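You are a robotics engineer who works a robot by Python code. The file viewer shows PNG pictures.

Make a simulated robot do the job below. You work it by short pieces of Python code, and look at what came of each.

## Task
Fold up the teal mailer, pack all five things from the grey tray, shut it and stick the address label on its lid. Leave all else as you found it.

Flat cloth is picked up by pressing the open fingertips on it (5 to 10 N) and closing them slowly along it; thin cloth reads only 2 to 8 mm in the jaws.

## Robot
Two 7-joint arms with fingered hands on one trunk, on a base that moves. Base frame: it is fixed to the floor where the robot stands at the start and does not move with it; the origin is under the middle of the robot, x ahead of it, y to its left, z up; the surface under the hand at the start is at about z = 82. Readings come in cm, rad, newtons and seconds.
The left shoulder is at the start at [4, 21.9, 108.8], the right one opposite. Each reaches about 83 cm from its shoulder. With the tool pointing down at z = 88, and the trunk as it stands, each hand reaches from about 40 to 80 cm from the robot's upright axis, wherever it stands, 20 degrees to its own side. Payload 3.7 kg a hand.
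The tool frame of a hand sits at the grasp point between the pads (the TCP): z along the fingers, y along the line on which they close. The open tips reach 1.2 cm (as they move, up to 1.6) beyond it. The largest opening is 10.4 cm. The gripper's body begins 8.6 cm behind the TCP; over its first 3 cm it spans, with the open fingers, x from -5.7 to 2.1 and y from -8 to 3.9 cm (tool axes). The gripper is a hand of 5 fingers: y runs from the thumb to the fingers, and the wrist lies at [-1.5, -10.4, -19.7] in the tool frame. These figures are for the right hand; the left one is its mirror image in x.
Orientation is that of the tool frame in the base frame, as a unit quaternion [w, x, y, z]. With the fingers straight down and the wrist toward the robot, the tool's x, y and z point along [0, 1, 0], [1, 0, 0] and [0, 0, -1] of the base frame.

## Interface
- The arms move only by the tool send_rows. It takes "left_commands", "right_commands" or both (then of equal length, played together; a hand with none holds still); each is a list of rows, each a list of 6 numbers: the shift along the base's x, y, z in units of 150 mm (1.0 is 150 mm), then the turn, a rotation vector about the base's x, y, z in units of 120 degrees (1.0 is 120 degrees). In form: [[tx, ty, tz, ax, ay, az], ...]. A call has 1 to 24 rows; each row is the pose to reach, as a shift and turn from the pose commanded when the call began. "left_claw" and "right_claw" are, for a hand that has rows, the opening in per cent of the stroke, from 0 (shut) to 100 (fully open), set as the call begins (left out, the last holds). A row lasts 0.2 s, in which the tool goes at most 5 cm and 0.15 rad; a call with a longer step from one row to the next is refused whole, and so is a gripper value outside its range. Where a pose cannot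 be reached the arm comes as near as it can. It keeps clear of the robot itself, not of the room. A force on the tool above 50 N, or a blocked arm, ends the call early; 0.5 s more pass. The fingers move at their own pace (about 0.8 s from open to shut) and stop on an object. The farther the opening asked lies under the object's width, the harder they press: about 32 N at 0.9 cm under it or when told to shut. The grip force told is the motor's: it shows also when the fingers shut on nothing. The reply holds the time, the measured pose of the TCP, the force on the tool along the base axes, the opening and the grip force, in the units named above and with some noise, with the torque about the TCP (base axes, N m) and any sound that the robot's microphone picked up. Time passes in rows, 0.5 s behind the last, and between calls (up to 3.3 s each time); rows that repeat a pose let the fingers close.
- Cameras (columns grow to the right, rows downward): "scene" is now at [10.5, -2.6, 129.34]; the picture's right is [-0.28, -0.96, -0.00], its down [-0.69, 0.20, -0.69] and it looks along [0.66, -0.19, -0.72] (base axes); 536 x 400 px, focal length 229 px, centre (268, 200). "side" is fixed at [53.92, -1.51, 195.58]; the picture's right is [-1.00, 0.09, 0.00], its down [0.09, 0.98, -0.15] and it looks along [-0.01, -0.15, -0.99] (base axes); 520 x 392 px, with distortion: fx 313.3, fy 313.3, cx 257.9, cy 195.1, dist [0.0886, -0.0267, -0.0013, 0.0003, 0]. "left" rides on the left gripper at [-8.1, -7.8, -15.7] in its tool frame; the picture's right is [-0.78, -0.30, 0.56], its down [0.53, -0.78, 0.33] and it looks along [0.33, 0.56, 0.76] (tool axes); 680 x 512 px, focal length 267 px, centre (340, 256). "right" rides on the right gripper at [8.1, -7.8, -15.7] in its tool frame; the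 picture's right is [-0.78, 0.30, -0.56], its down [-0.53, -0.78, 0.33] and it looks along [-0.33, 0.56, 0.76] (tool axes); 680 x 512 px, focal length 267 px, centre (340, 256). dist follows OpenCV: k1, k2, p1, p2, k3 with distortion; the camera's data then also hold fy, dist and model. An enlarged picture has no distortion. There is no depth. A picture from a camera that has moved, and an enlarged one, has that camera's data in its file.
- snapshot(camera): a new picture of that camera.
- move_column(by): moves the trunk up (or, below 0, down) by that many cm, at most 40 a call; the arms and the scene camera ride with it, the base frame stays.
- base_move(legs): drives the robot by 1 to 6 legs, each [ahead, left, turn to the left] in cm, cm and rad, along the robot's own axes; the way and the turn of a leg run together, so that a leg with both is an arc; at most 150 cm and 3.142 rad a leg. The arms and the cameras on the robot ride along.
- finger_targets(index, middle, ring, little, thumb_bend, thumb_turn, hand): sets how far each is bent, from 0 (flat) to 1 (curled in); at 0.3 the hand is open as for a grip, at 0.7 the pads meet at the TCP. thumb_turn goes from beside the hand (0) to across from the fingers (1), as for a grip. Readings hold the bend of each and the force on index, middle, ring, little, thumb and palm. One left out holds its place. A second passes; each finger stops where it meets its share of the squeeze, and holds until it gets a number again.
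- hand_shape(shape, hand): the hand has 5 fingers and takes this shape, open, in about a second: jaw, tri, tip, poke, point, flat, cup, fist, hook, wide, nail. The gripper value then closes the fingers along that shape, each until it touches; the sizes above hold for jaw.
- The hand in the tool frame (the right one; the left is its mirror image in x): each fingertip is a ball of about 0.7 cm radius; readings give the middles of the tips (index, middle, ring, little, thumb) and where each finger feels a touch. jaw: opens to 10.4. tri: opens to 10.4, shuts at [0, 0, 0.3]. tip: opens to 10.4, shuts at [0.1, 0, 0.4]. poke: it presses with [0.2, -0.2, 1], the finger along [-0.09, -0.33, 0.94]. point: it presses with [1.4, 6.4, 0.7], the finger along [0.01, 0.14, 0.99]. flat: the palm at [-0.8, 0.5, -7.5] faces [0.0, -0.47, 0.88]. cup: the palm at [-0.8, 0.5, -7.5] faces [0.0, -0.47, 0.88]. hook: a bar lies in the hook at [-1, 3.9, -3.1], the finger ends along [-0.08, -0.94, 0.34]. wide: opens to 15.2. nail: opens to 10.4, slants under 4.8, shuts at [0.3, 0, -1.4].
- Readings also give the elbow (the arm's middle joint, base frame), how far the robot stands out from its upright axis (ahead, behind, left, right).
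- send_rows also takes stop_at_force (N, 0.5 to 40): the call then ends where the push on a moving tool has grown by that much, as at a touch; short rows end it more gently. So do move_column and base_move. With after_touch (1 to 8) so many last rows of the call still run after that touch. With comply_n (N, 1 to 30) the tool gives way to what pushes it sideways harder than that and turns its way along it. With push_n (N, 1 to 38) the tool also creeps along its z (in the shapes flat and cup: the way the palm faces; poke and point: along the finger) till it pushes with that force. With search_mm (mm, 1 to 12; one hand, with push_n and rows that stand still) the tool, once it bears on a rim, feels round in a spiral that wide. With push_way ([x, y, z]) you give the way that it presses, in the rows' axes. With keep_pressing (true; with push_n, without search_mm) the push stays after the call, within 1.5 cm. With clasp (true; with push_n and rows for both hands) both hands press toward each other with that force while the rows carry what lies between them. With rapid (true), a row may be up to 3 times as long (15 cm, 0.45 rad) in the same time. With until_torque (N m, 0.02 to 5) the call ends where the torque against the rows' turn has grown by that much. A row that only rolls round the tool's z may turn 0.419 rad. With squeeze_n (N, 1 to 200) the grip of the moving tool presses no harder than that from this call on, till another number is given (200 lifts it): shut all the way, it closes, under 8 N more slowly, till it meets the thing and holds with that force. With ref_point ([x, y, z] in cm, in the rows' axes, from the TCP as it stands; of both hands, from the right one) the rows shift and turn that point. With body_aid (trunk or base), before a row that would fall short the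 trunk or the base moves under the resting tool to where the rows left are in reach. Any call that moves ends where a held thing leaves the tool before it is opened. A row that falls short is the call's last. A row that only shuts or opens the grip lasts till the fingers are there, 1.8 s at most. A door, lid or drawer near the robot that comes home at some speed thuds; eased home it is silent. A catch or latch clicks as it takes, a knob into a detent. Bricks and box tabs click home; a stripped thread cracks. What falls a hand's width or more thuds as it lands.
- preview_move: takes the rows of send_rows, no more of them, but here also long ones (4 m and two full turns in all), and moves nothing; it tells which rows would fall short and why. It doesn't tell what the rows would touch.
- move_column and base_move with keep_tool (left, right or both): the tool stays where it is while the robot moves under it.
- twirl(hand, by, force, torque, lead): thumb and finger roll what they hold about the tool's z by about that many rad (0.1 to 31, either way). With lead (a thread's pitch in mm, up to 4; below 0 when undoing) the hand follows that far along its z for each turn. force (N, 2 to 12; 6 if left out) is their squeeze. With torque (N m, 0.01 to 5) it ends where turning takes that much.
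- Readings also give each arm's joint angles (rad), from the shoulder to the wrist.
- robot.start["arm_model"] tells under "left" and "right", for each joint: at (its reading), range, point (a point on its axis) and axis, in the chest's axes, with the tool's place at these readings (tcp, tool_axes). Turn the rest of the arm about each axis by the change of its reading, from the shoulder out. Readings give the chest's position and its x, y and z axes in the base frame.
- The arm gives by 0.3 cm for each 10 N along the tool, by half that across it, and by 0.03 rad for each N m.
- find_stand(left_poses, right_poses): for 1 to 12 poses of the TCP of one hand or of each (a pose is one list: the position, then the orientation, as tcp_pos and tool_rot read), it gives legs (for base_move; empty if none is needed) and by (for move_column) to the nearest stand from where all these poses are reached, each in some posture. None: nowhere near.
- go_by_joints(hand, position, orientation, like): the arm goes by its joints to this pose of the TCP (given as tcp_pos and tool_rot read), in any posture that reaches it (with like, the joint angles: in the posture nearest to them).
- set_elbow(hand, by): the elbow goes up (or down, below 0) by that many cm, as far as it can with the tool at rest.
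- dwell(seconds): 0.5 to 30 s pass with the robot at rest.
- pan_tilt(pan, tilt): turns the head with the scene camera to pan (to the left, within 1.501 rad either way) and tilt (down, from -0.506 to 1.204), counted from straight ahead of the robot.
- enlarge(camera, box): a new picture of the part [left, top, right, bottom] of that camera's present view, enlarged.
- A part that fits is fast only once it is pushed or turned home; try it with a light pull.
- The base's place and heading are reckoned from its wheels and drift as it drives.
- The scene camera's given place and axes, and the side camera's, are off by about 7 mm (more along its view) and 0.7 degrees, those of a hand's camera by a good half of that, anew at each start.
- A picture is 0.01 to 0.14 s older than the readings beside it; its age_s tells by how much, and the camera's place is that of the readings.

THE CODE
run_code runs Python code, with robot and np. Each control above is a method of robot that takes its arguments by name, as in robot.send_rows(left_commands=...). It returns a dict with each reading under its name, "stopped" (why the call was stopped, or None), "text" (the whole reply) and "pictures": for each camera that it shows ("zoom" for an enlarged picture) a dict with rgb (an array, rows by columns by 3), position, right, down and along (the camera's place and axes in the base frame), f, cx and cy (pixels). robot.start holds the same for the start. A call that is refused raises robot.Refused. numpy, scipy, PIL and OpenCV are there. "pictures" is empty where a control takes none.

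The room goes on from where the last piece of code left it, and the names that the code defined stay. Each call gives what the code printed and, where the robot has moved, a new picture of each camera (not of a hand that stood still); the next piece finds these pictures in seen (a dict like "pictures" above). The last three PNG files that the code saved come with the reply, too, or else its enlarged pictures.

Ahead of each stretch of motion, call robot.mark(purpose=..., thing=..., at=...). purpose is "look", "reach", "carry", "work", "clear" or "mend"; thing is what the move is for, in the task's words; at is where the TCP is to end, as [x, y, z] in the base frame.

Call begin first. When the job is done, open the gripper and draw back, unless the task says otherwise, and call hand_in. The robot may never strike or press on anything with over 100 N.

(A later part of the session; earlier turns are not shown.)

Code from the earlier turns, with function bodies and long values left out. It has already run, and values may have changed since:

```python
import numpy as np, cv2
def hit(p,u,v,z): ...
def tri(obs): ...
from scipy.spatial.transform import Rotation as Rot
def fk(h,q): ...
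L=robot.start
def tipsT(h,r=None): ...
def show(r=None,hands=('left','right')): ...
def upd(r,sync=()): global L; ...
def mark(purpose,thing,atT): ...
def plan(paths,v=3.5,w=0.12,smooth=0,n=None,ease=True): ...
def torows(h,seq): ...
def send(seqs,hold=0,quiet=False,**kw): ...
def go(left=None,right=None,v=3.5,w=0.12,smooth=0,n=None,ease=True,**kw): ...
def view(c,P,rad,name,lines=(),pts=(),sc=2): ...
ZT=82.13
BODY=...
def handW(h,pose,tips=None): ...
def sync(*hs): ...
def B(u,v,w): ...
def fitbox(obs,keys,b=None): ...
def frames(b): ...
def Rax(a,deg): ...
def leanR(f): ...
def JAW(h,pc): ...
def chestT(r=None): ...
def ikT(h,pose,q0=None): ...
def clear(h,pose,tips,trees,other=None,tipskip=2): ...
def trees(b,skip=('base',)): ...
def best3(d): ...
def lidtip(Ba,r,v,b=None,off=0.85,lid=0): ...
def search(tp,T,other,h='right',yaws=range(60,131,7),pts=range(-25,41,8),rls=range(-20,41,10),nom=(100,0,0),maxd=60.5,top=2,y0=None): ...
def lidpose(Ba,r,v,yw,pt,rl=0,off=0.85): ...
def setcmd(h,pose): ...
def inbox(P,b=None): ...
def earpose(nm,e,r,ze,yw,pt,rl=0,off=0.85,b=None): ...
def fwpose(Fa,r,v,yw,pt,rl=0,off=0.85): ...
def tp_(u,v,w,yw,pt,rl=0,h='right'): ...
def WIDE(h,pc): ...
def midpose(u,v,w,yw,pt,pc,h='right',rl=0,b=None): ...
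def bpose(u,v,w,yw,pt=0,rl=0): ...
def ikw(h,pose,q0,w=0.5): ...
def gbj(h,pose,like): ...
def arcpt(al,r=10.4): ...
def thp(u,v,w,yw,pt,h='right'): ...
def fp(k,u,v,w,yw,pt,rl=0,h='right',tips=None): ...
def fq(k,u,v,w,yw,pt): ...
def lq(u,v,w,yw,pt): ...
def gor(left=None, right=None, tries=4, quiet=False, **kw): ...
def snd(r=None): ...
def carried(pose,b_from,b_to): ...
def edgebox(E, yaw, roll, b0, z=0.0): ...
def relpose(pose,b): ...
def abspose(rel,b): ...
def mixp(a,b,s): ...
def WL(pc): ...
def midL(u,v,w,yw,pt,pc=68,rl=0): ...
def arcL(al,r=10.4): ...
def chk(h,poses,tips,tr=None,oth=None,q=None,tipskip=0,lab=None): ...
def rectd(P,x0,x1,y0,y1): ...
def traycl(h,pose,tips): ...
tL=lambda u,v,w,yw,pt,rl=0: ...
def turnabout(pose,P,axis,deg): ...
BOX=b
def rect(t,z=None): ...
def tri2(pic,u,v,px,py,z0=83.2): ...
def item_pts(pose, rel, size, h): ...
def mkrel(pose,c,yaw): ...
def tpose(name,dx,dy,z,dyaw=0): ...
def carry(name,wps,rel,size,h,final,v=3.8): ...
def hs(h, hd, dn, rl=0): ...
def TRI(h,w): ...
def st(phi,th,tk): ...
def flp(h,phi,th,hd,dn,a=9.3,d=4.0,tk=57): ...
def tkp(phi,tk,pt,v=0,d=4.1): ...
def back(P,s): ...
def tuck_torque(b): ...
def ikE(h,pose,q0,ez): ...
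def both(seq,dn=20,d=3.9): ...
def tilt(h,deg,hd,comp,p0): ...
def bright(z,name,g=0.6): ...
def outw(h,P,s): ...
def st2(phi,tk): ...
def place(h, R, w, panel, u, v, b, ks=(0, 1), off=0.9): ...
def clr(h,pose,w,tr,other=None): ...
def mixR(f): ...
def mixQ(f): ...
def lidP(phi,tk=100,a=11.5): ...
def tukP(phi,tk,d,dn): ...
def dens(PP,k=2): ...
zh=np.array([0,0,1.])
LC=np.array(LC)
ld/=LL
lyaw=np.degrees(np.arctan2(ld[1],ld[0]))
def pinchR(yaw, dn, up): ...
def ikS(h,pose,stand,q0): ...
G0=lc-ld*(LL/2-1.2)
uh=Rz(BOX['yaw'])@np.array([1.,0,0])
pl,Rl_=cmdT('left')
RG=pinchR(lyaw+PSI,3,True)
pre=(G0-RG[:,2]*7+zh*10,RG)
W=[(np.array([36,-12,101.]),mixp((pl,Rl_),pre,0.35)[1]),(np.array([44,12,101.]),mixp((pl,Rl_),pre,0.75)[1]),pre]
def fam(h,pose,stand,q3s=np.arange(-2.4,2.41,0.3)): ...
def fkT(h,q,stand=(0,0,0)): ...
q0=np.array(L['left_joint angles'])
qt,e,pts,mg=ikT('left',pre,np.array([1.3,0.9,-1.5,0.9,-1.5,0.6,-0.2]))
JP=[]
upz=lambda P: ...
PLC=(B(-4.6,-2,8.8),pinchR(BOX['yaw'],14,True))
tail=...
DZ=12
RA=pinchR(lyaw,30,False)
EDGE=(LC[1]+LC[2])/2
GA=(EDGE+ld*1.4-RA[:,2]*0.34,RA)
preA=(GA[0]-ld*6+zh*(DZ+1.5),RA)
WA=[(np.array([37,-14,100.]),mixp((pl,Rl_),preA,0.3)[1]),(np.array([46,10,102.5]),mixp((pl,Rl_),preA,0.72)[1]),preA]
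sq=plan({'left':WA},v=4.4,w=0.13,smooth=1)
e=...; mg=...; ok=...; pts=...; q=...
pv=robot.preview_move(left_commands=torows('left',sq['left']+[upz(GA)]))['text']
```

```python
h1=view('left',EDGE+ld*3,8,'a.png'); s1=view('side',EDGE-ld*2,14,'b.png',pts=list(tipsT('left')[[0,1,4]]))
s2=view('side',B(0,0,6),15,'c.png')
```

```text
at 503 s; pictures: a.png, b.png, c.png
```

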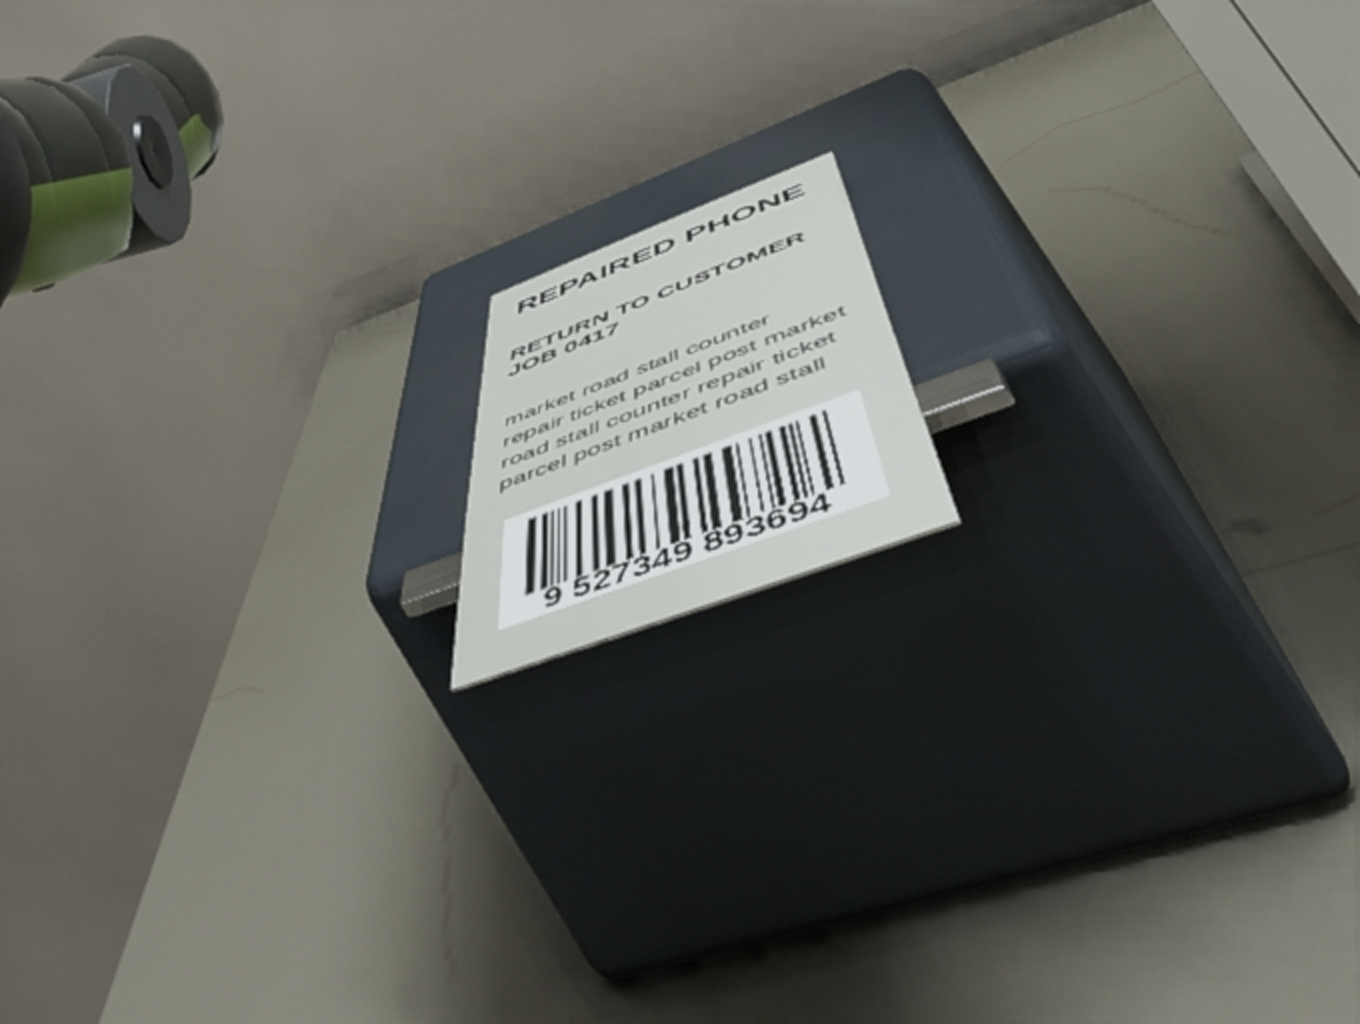

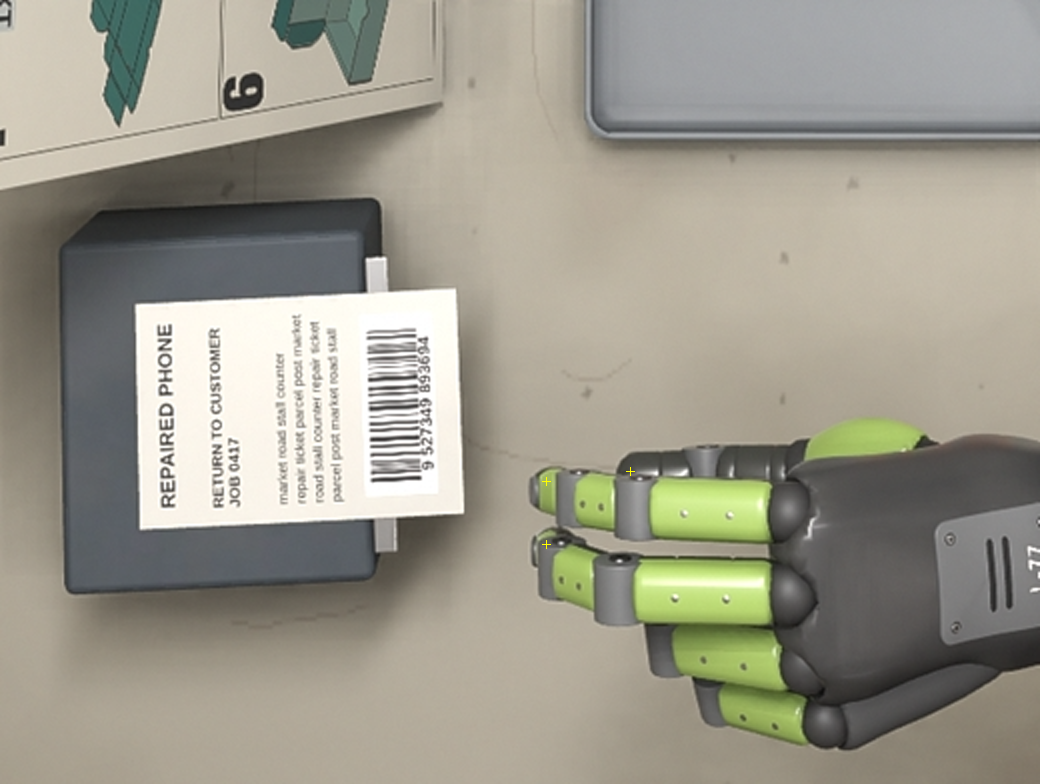

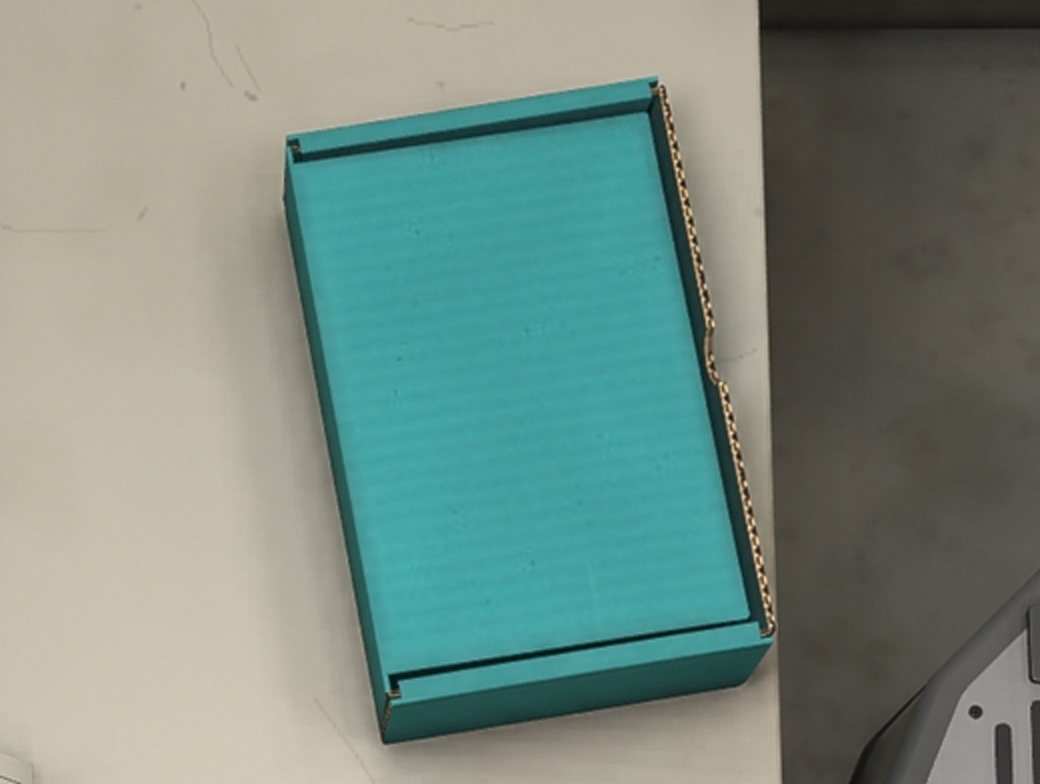

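```python
cs=[]
for a,b_ in [((833,152),(135,304)),((961,523),(456,288)),((451,689),(465,514)),((491,296),(141,530))]:
    P,res=tri([(h1,*a),(s1,*b_)]); cs.append(P); print(P.round(2),res)
print('strip',tri([(h1,1008,388),(s1,387,257)]),tri([(h1,400,604),(s1,397,551)]))
for z in (6.5,): print([inbox(hit(s2,*q,ZT+z)).round(2) for q in [(287,136),(657,76),(773,638),(392,701)]])
print([inbox(hit(s2,*q,ZT+z)).round(2) for q,z in [((297,161),6.35),((648,113),5.9),((749,618),5.9),((387,674),6.35)]])
```

```text
[71.22 24.13 89.87] [0.06, 0.06]
[59.83 23.56 89.8 ] [0.05, 0.05]
[59.44 31.15 89.83] [0.1, 0.1]
[70.79 31.72 89.89] [0.08, 0.08]
strip (array([62.3001243 , 22.49174231, 89.79152719]), [0.06, 0.06]) (array([61.80812278, 32.42994503, 89.78531014]), [0.07, 0.07])
[array([  7.21, -11.43,   6.41]), array([ -7.36, -11.53,   6.41]), array([-7.5 , 11.3 ,  6.41]), array([ 7.07, 11.37,  6.41])]
[array([  6.98, -10.42,   6.26]), array([ -6.88, -10.36,   5.81]), array([-6.9 , 10.23,  5.81]), array([ 7.06, 10.27,  6.26])]
at 503 s; pictures: none, as the robot has not moved
```

```python
mark('reach','address label',GA[0])
r=robot.move_column(by=-12); upd(r); sync('left'); sync('right'); show()
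h2=view('left',EDGE-ld*1.5+zh*0.5,7,'a.png',pts=list(tipsT('left')[[0,1,4]])+[LC[1],LC[2]]); s1=view('side',EDGE-ld*12,22,'b.png',pts=list(tipsT('left')[[0,1,4]]))
```

```text
t 505.2 stopped: None | chest [-11.1 -29.2 106.2]
  left T [54.44 27.15 90.73] dcmd [0. 0. 0.] drot 0.000 F [ 0.  -0.1 -0.6] w 3.44 ff [0.0, 0.0, 0.0, 0.1, 0.0, 0.0] elb [ 4. 19. 92.] q [ 0.54  1.   -0.3   1.09 -0.1   0.2   1.12]
  right T [ 39.98 -58.71  90.3 ] dcmd [0. 0. 0.] drot 0.000 F [-0.2  0.6 -0.5] w 9.58 ff [0.0, 0.0, 0.1, 0.0, 0.0, 0.0] elb [  1. -81. 101.] q [ 0.85  1.3  -0.81  2.15  0.81 -1.06  1.89]
at 505 s; pictures: scene, right, left, side, a.png, b.png
```

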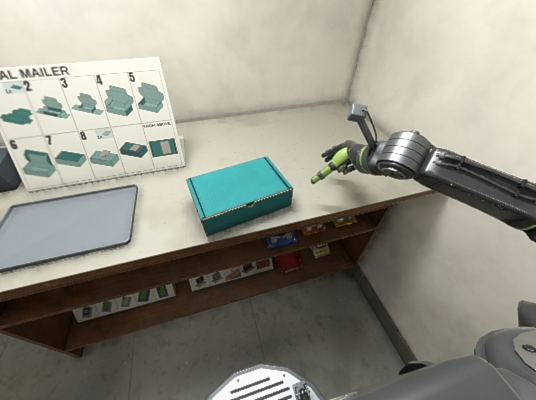

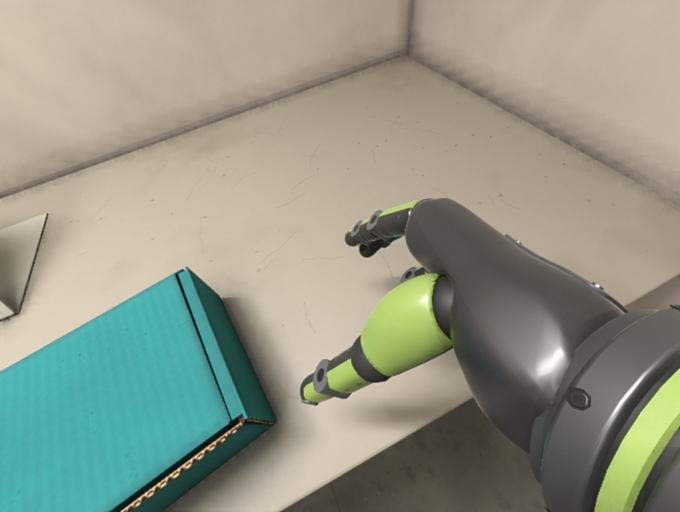

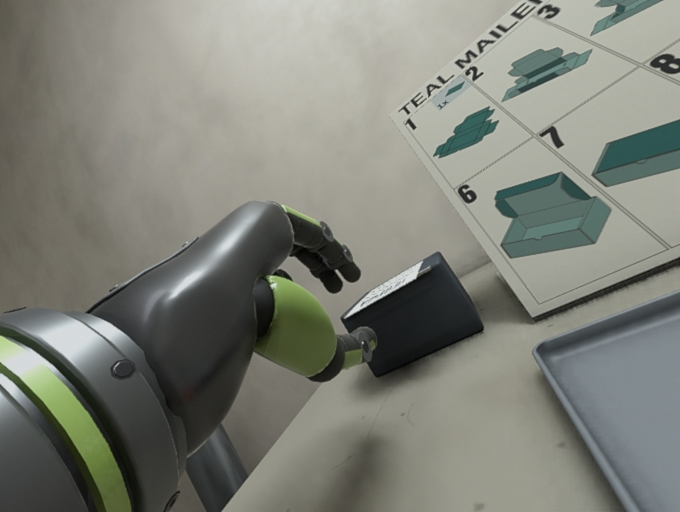

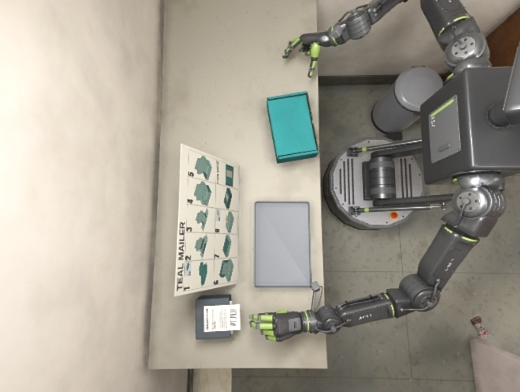

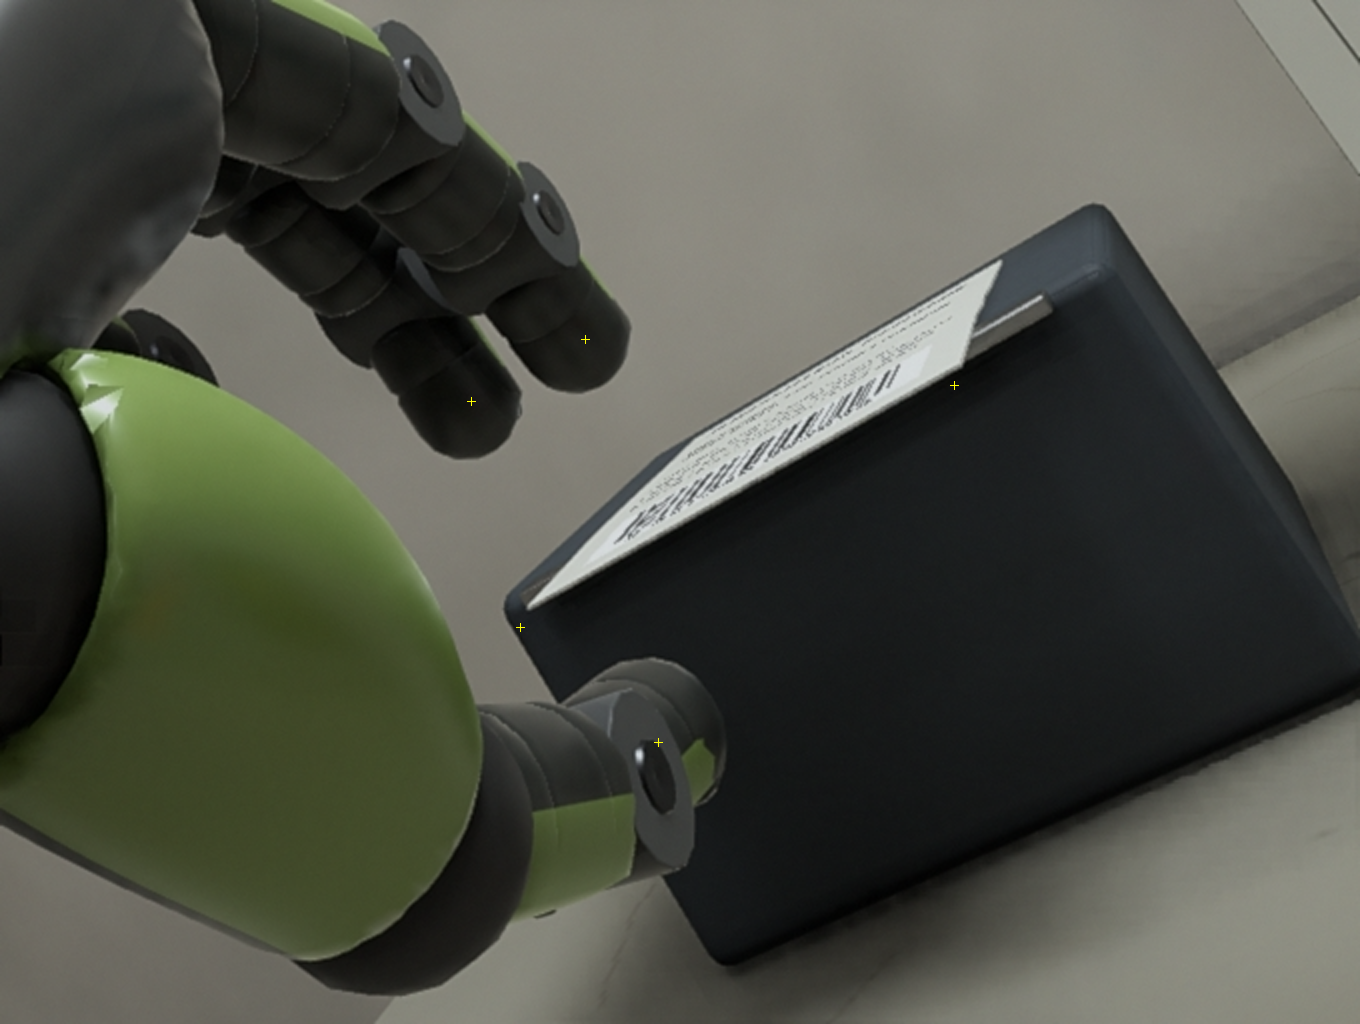

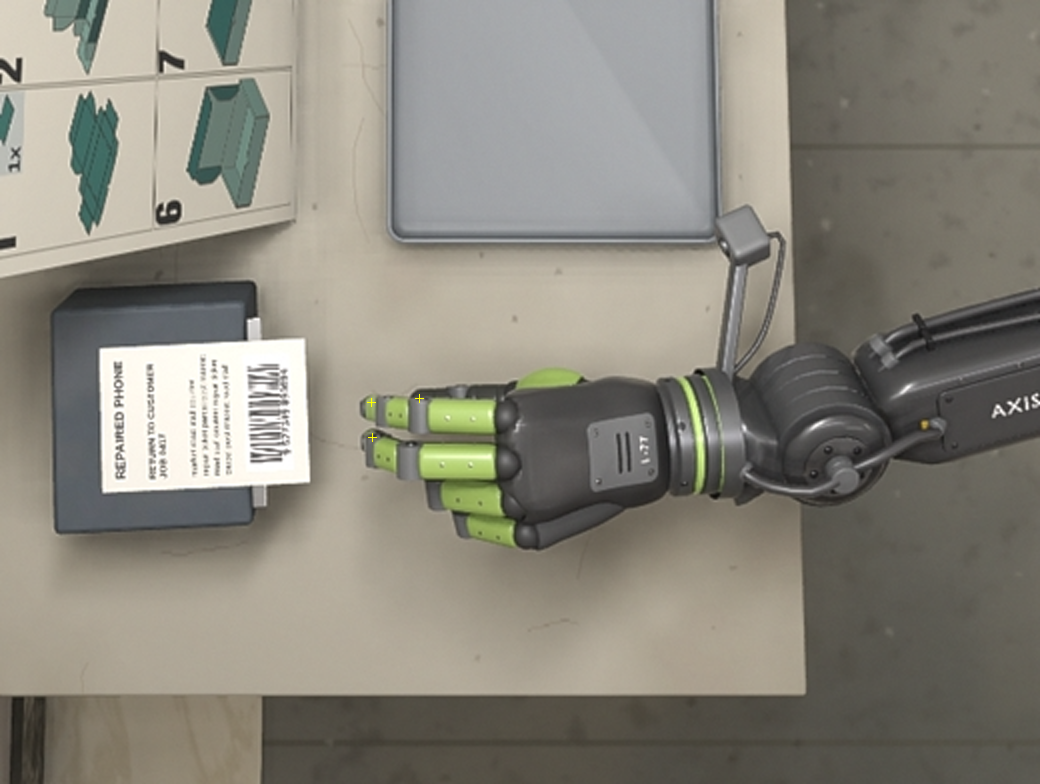

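```python
s0=view('side',EDGE-ld*2,14,'b.png')
cs2=[]
for a,b_,c_ in [((1008,263),(135,304),(840,155)),((969,370),(456,288),(968,526)),((534,611),(465,514),(458,692))]:
    P,res=tri([(h2,*a),(s0,*b_)]); P2,res2=tri([(h2,*a),(h1,*c_)]); cs2.append(P); print(P.round(2),res,P2.round(2),res2)
print(np.array(L['left_fingertips']).round(2))
EDG=(cs2[1]+cs2[2])/2; print(EDG)
GA=(EDG+ld*1.4-RA[:,2]*0.34,RA); print(GA[0])
Pw,r_,nm=handW('left',GA); print((Pw[:,2]-r_).min()-ZT,[( ((GA[0]+RA@np.array(t))-EDG)@ld).round(2) for t in L['left_fingertips']])
print(robot.preview_move(left_commands=torows('left',[GA]))['text'][:100])
```

```text
[71.28 24.14 89.54] [0.11, 0.11] [71.85 24.11 89.48] [0.02, 0.02]
[59.86 23.56 89.46] [0.11, 0.11] [60.38 23.56 89.38] [0.0, 0.0]
[59.5  31.17 89.49] [0.17, 0.17] [59.99 31.26 89.4 ] [0.01, 0.01]
[[-0.82  2.29  0.43]
 [ 0.96  2.43  0.44]
 [ 2.53 -0.76 -5.51]
 [ 3.59 -0.79 -6.23]
 [ 0.05 -2.56  0.33]]
[59.6844934  27.36540382 89.47332983]
[60.78860139 27.42187824 89.64332983]
2.8566656279093507 [np.float64(2.62), np.float64(2.7), np.float64(-4.05), np.float64(-4.68), np.float64(0.11)]
every row is in reach
left fingertips at the last pose, as now bent (base frame): [[64.6, 21.0, 91.3
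at 505 s; pictures: scene, side, b.png
```

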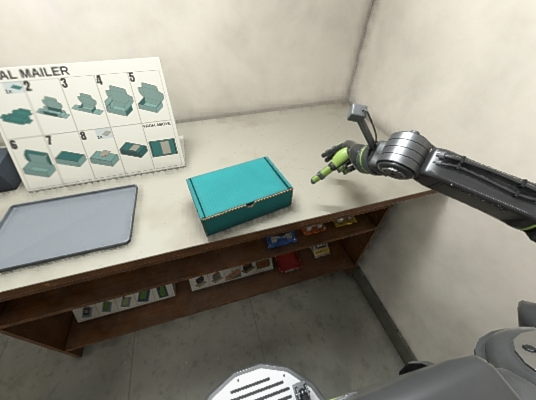

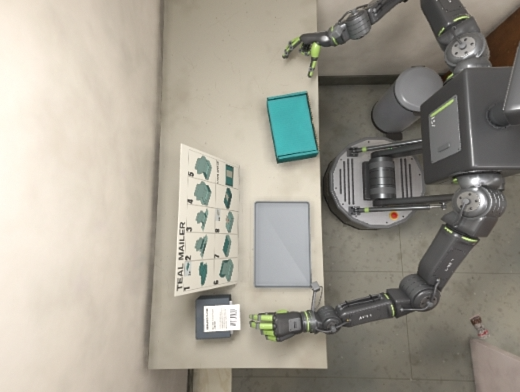

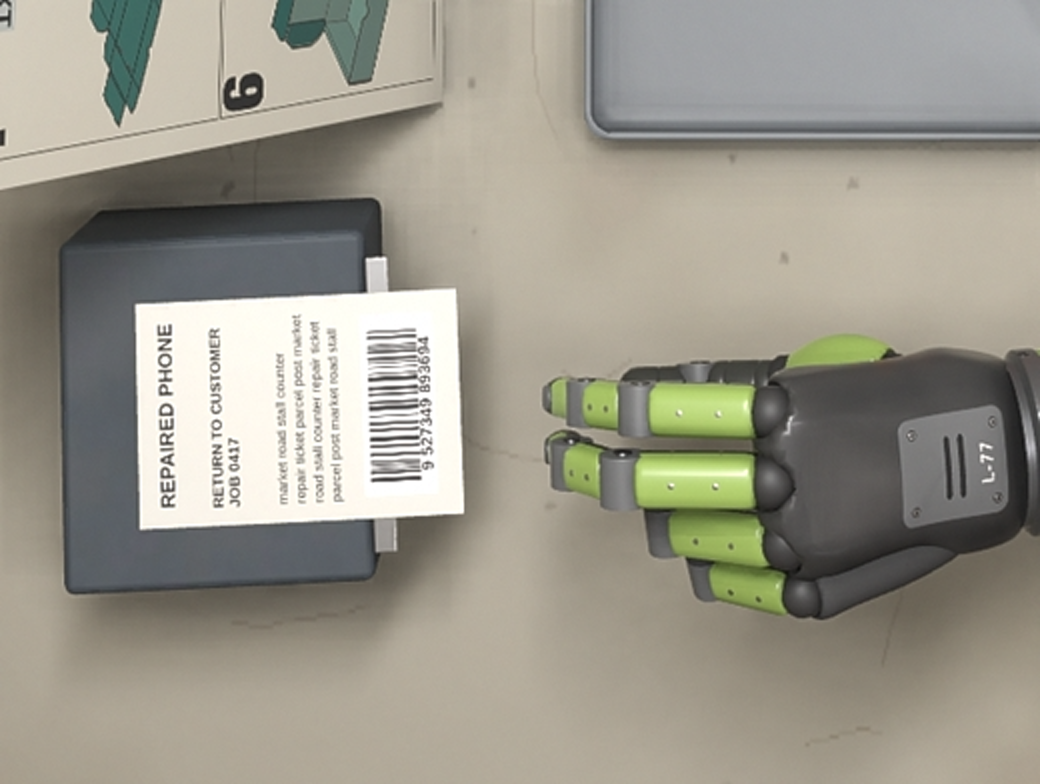

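```python
EDG=np.array([59.83,27.38,89.45]); GA=(EDG+ld*1.4-RA[:,2]*0.36,RA)
mark('reach','address label',GA[0])
go(left=[(GA[0]-ld*2.8+zh*0.15,RA),GA],v=1.6,smooth=1,left_claw=24,hold=1)
tp=tipsT('left'); print(((tp-EDG)@ld).round(2),(tp[:,2]-EDG[2]).round(2))
h3=view('left',EDG+ld*1.0,5,'a.png',pts=list(tp[[0,1,4]])); s3=view('side',EDG,10,'b.png',pts=list(tp[[0,1,4]]))
```

```text
t 507.3 stopped: None | chest [-11.1 -29.2 106.2]
  left T [61.14 27.62 89.58] dcmd [ 0.22  0.19 -0.05] drot 0.003 F [ 0.5  0.5 -0.7] w 2.36 ff [0.1, 0.0, 0.0, 0.1, 0.0, 0.0] elb [13. 15. 94.] q [ 0.95  0.8  -0.52  0.55 -0.21  0.44  1.09]
  right T [ 39.98 -58.82  90.15] dcmd [ 0.   -0.11 -0.15] drot 0.003 F [-0.4 -0.   0. ] w 9.58 ff [0.0, 0.0, 0.0, 0.0, 0.0, 0.0] elb [  1. -81. 101.] q [ 0.84  1.3  -0.81  2.15  0.81 -1.06  1.89]
  > left joints allow a turn about the tool's z of: [0.175, -2.443]
[ 2.65  2.63 -3.82 -4.46  0.65] [ 1.52  1.69  2.24  2.57 -1.71]
at 507 s; pictures: scene, left, side, a.png, b.png
```

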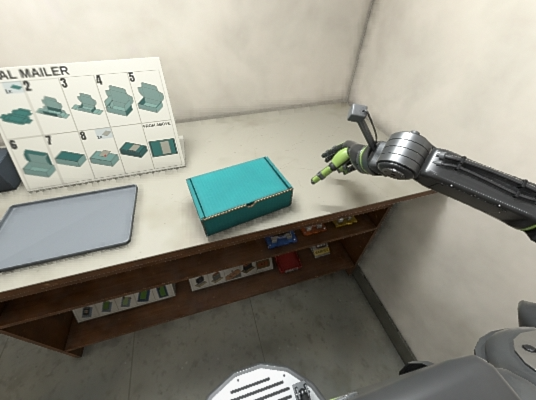

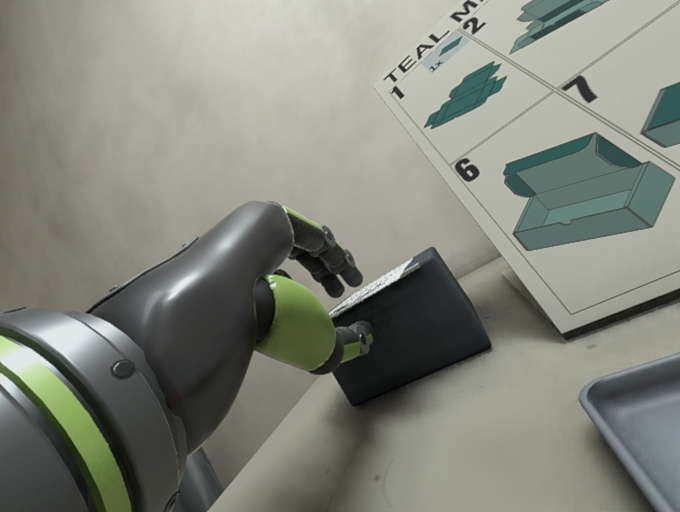

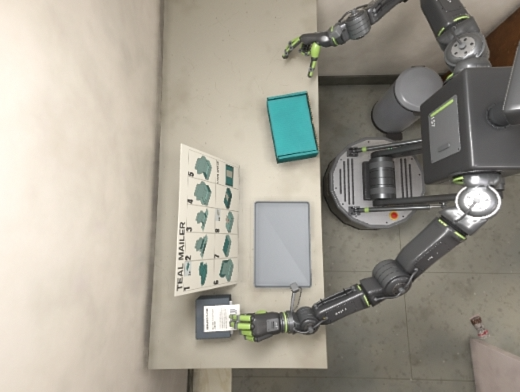

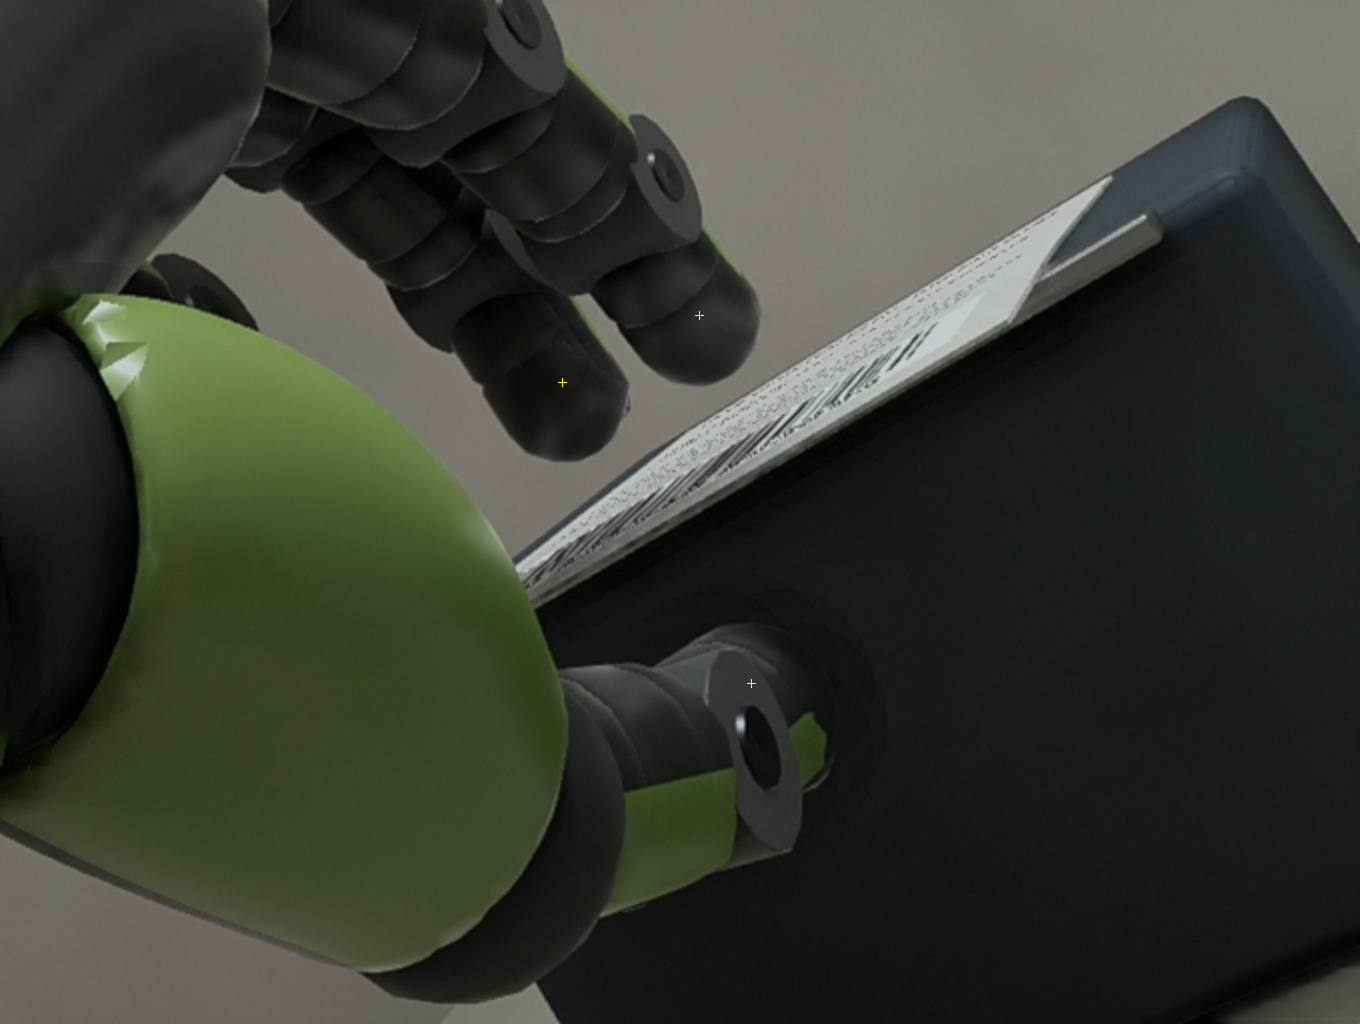

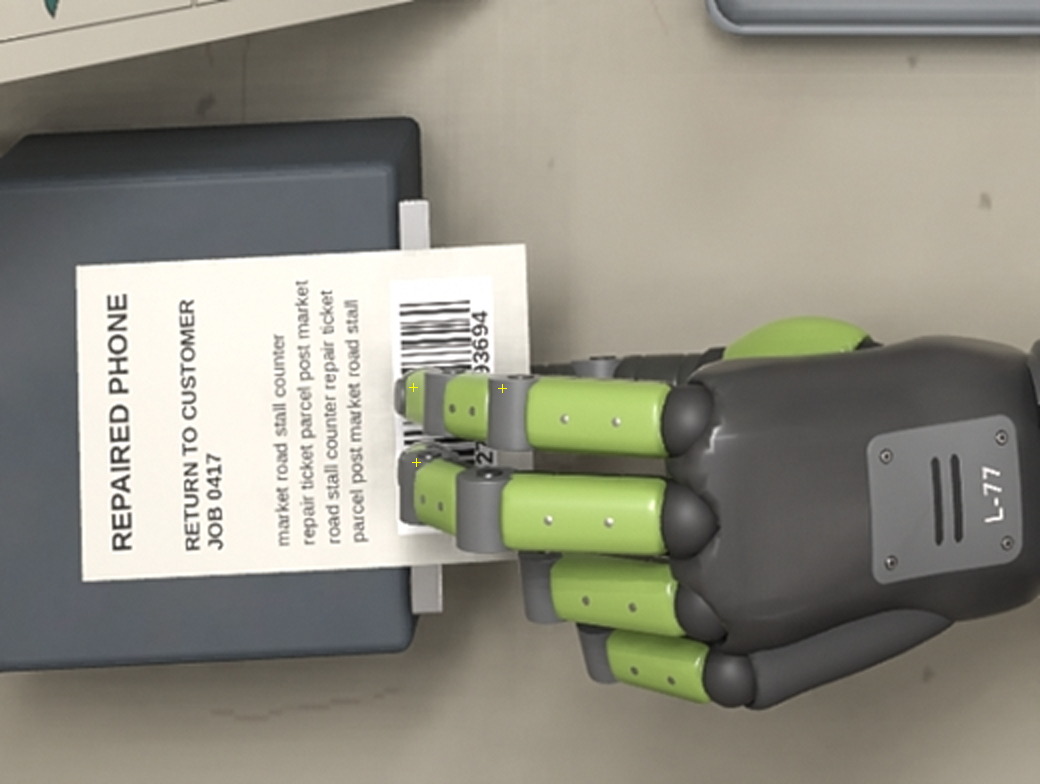

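```python
mark('reach','address label',GA[0])
send({'left':[GA]*6},left_claw=0,squeeze_n=10)
tp=tipsT('left'); print(((tp-EDG)@ld).round(2),(tp[:,2]-EDG[2]).round(2)); print(np.array(L['left_fingertips']).round(2))
h3=view('left',EDG+ld*1.0,5,'a.png',pts=list(tp[[0,1,4]])); s3=view('side',EDG+ld*3,10,'b.png',pts=list(tp[[0,1,4]]))
```

```text
t 509.4 stopped: None | chest [-11.1 -29.2 106.2]
  left T [61.05 27.64 89.81] dcmd [0.13 0.2  0.18] drot 0.006 F [2.6 1.2 4. ] w 0.16 ff [6.9, 4.8, 0.1, 0.0, 6.6, 0.1] elb [13. 15. 94.] q [ 0.95  0.8  -0.51  0.56 -0.21  0.44  1.09]
  right T [ 39.97 -58.83  90.14] dcmd [-0.01 -0.12 -0.16] drot 0.003 F [0.3 0.4 0.6] w 9.58 ff [0.0, 0.0, 0.1, 0.1, 0.0, 0.0] elb [  1. -81. 101.] q [ 0.84  1.3  -0.81  2.15  0.81 -1.06  1.89]
  > left_touch: [[-0.88, 0.28, 0.62], [0.53, 0.4, 0.86], -, -, [0.04, -0.21, -0.47]]
  > left joints allow a turn about the tool's z of: [0.175, -2.443]
[ 1.86  2.02 -4.59 -5.12  1.07] [ 0.77  0.84  2.84  3.28 -0.21]
[[-0.98  0.67  0.35]
 [ 0.79  0.81  0.45]
 [ 2.5  -0.73 -6.29]
 [ 3.65 -0.61 -6.97]
 [-0.09 -0.57  0.15]]
at 509 s; pictures: scene, left, side, a.png, b.png
```

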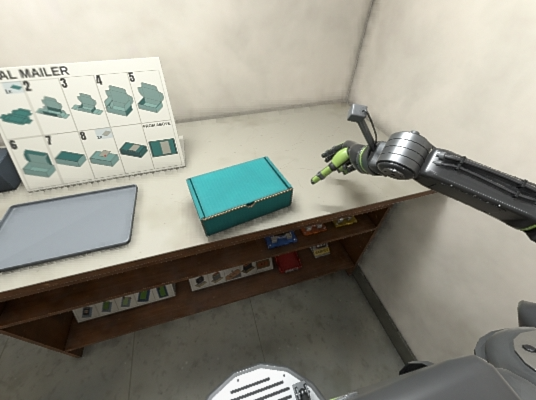

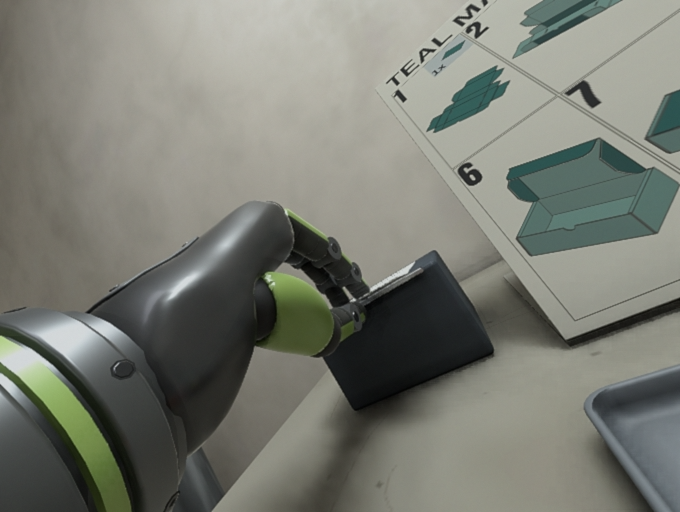

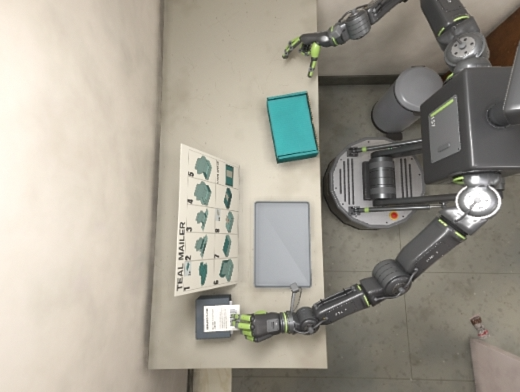

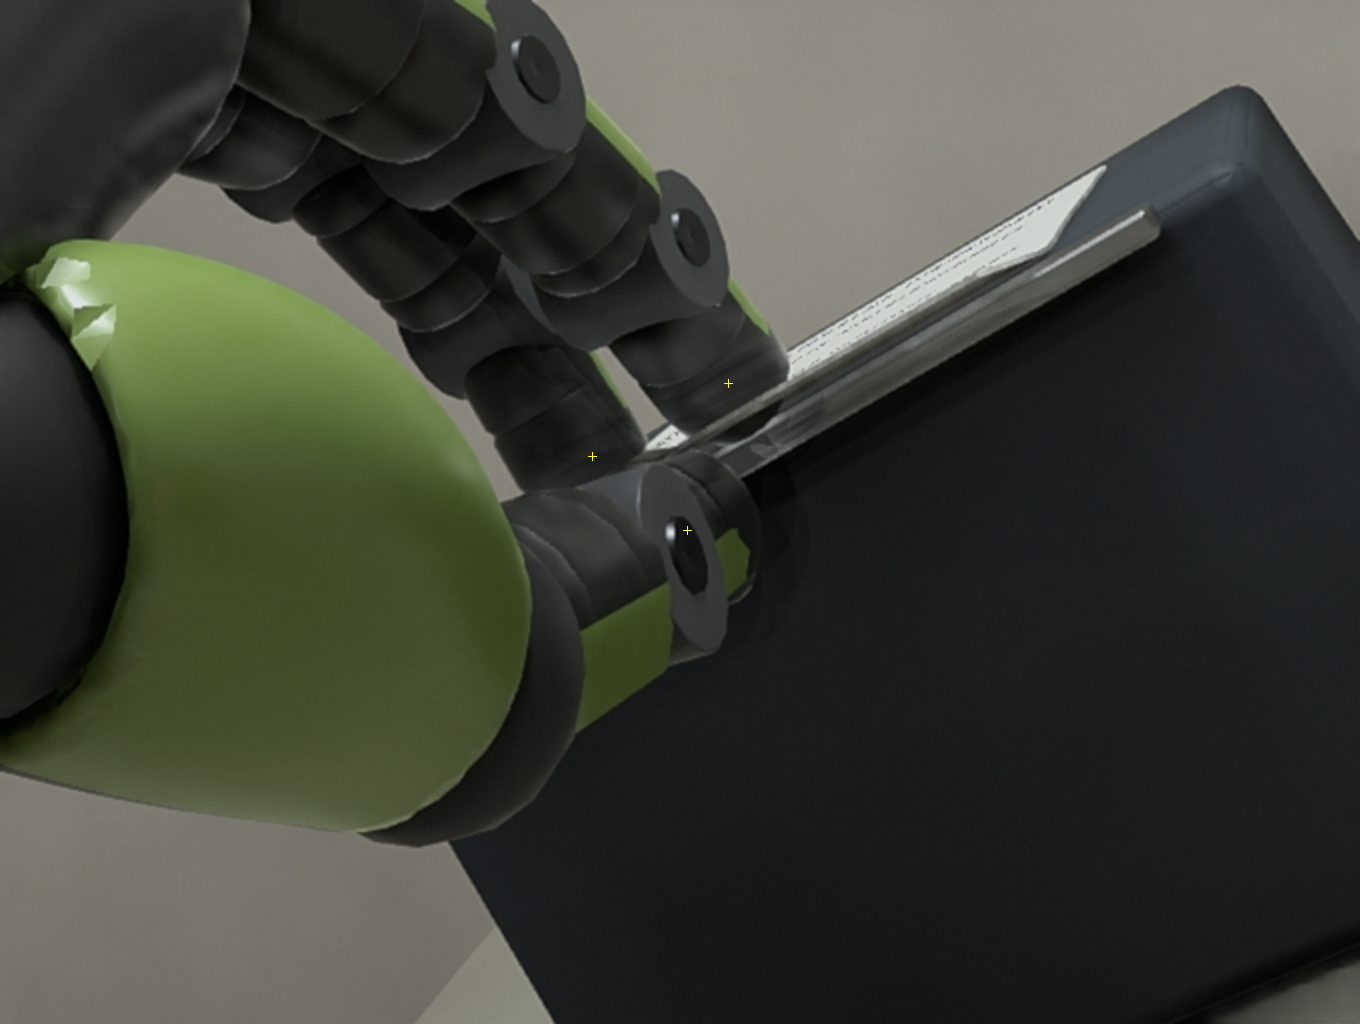

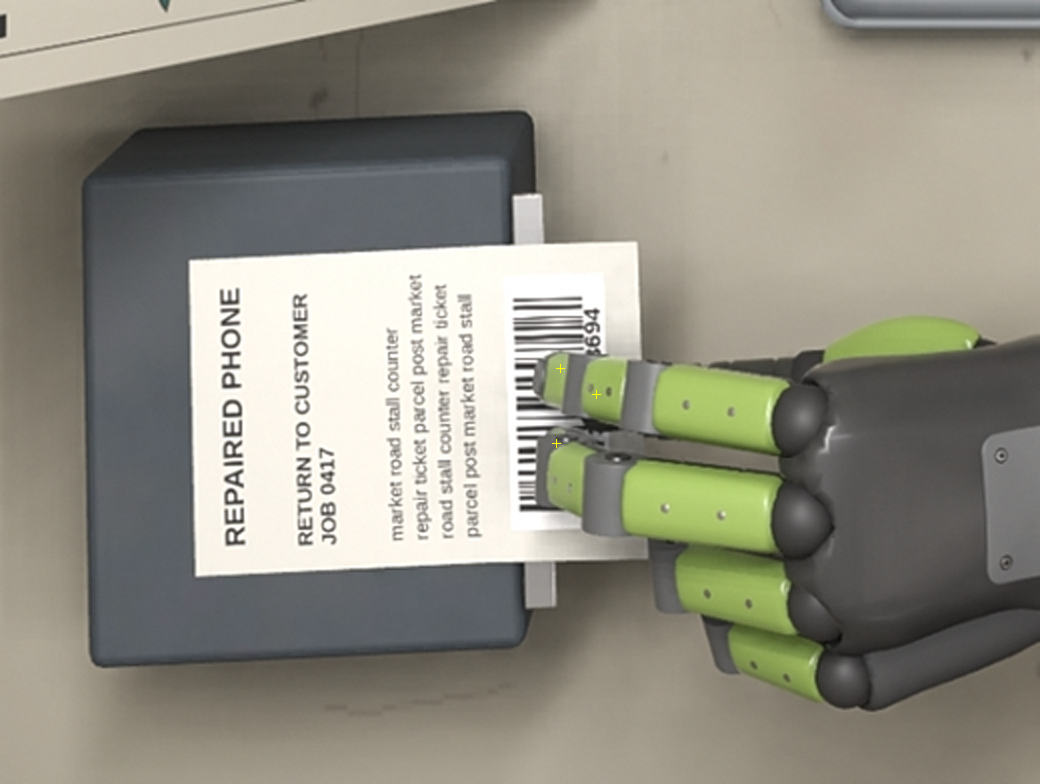

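```python
mark('carry','address label',B(-4.3,-2,9))
R1=pinchR(lyaw,26,False)
send({'left':[(GA[0]+zh*s*3.2+ld*0.15*s,mixp(GA,(GA[0],R1),s)[1]) for s in (0.15,0.35,0.55,0.8,1.0)]},stop_at_force=10)
tp=tipsT('left'); print(((tp-EDG)@ld).round(2),(tp[:,2]-EDG[2]).round(2),L.get('heard'))
h3=view('left',EDG+ld*3.0+zh*1.5,7,'a.png'); s3=view('side',EDG+ld*3,10,'b.png',pts=list(tp[[0,1,4]]))
```

```text
t 511.3 stopped: None | chest [-11.1 -29.2 106.2]
  left T [61.27 27.55 92.78] dcmd [ 0.2   0.1  -0.05] drot 0.008 F [ 0.  -0.3  0.7] w 0.12 ff [4.0, 3.4, 0.0, 0.0, 7.9, 0.1] elb [13. 15. 94.] q [ 0.95  0.8  -0.47  0.6  -0.19  0.43  1.06]
  right T [ 39.97 -58.81  90.14] dcmd [-0.   -0.1  -0.16] drot 0.003 F [-0.3  0.3  0. ] w 9.58 ff [0.0, 0.1, 0.0, 0.0, 0.0, 0.0] elb [  1. -81. 101.] q [ 0.84  1.3  -0.81  2.15  0.81 -1.06  1.89]
  > left_touch: [[-0.82, -0.01, 0.27], [0.95, 0.08, 0.27], -, -, [-0.02, 0.06, 0.18]]
  > left joints allow a turn about the tool's z of: [0.175, -2.618]
[ 2.03  1.93 -4.67 -5.15  1.4 ] [3.53 3.71 5.77 5.97 2.86] None
at 511 s; pictures: scene, left, side, a.png, b.png
```

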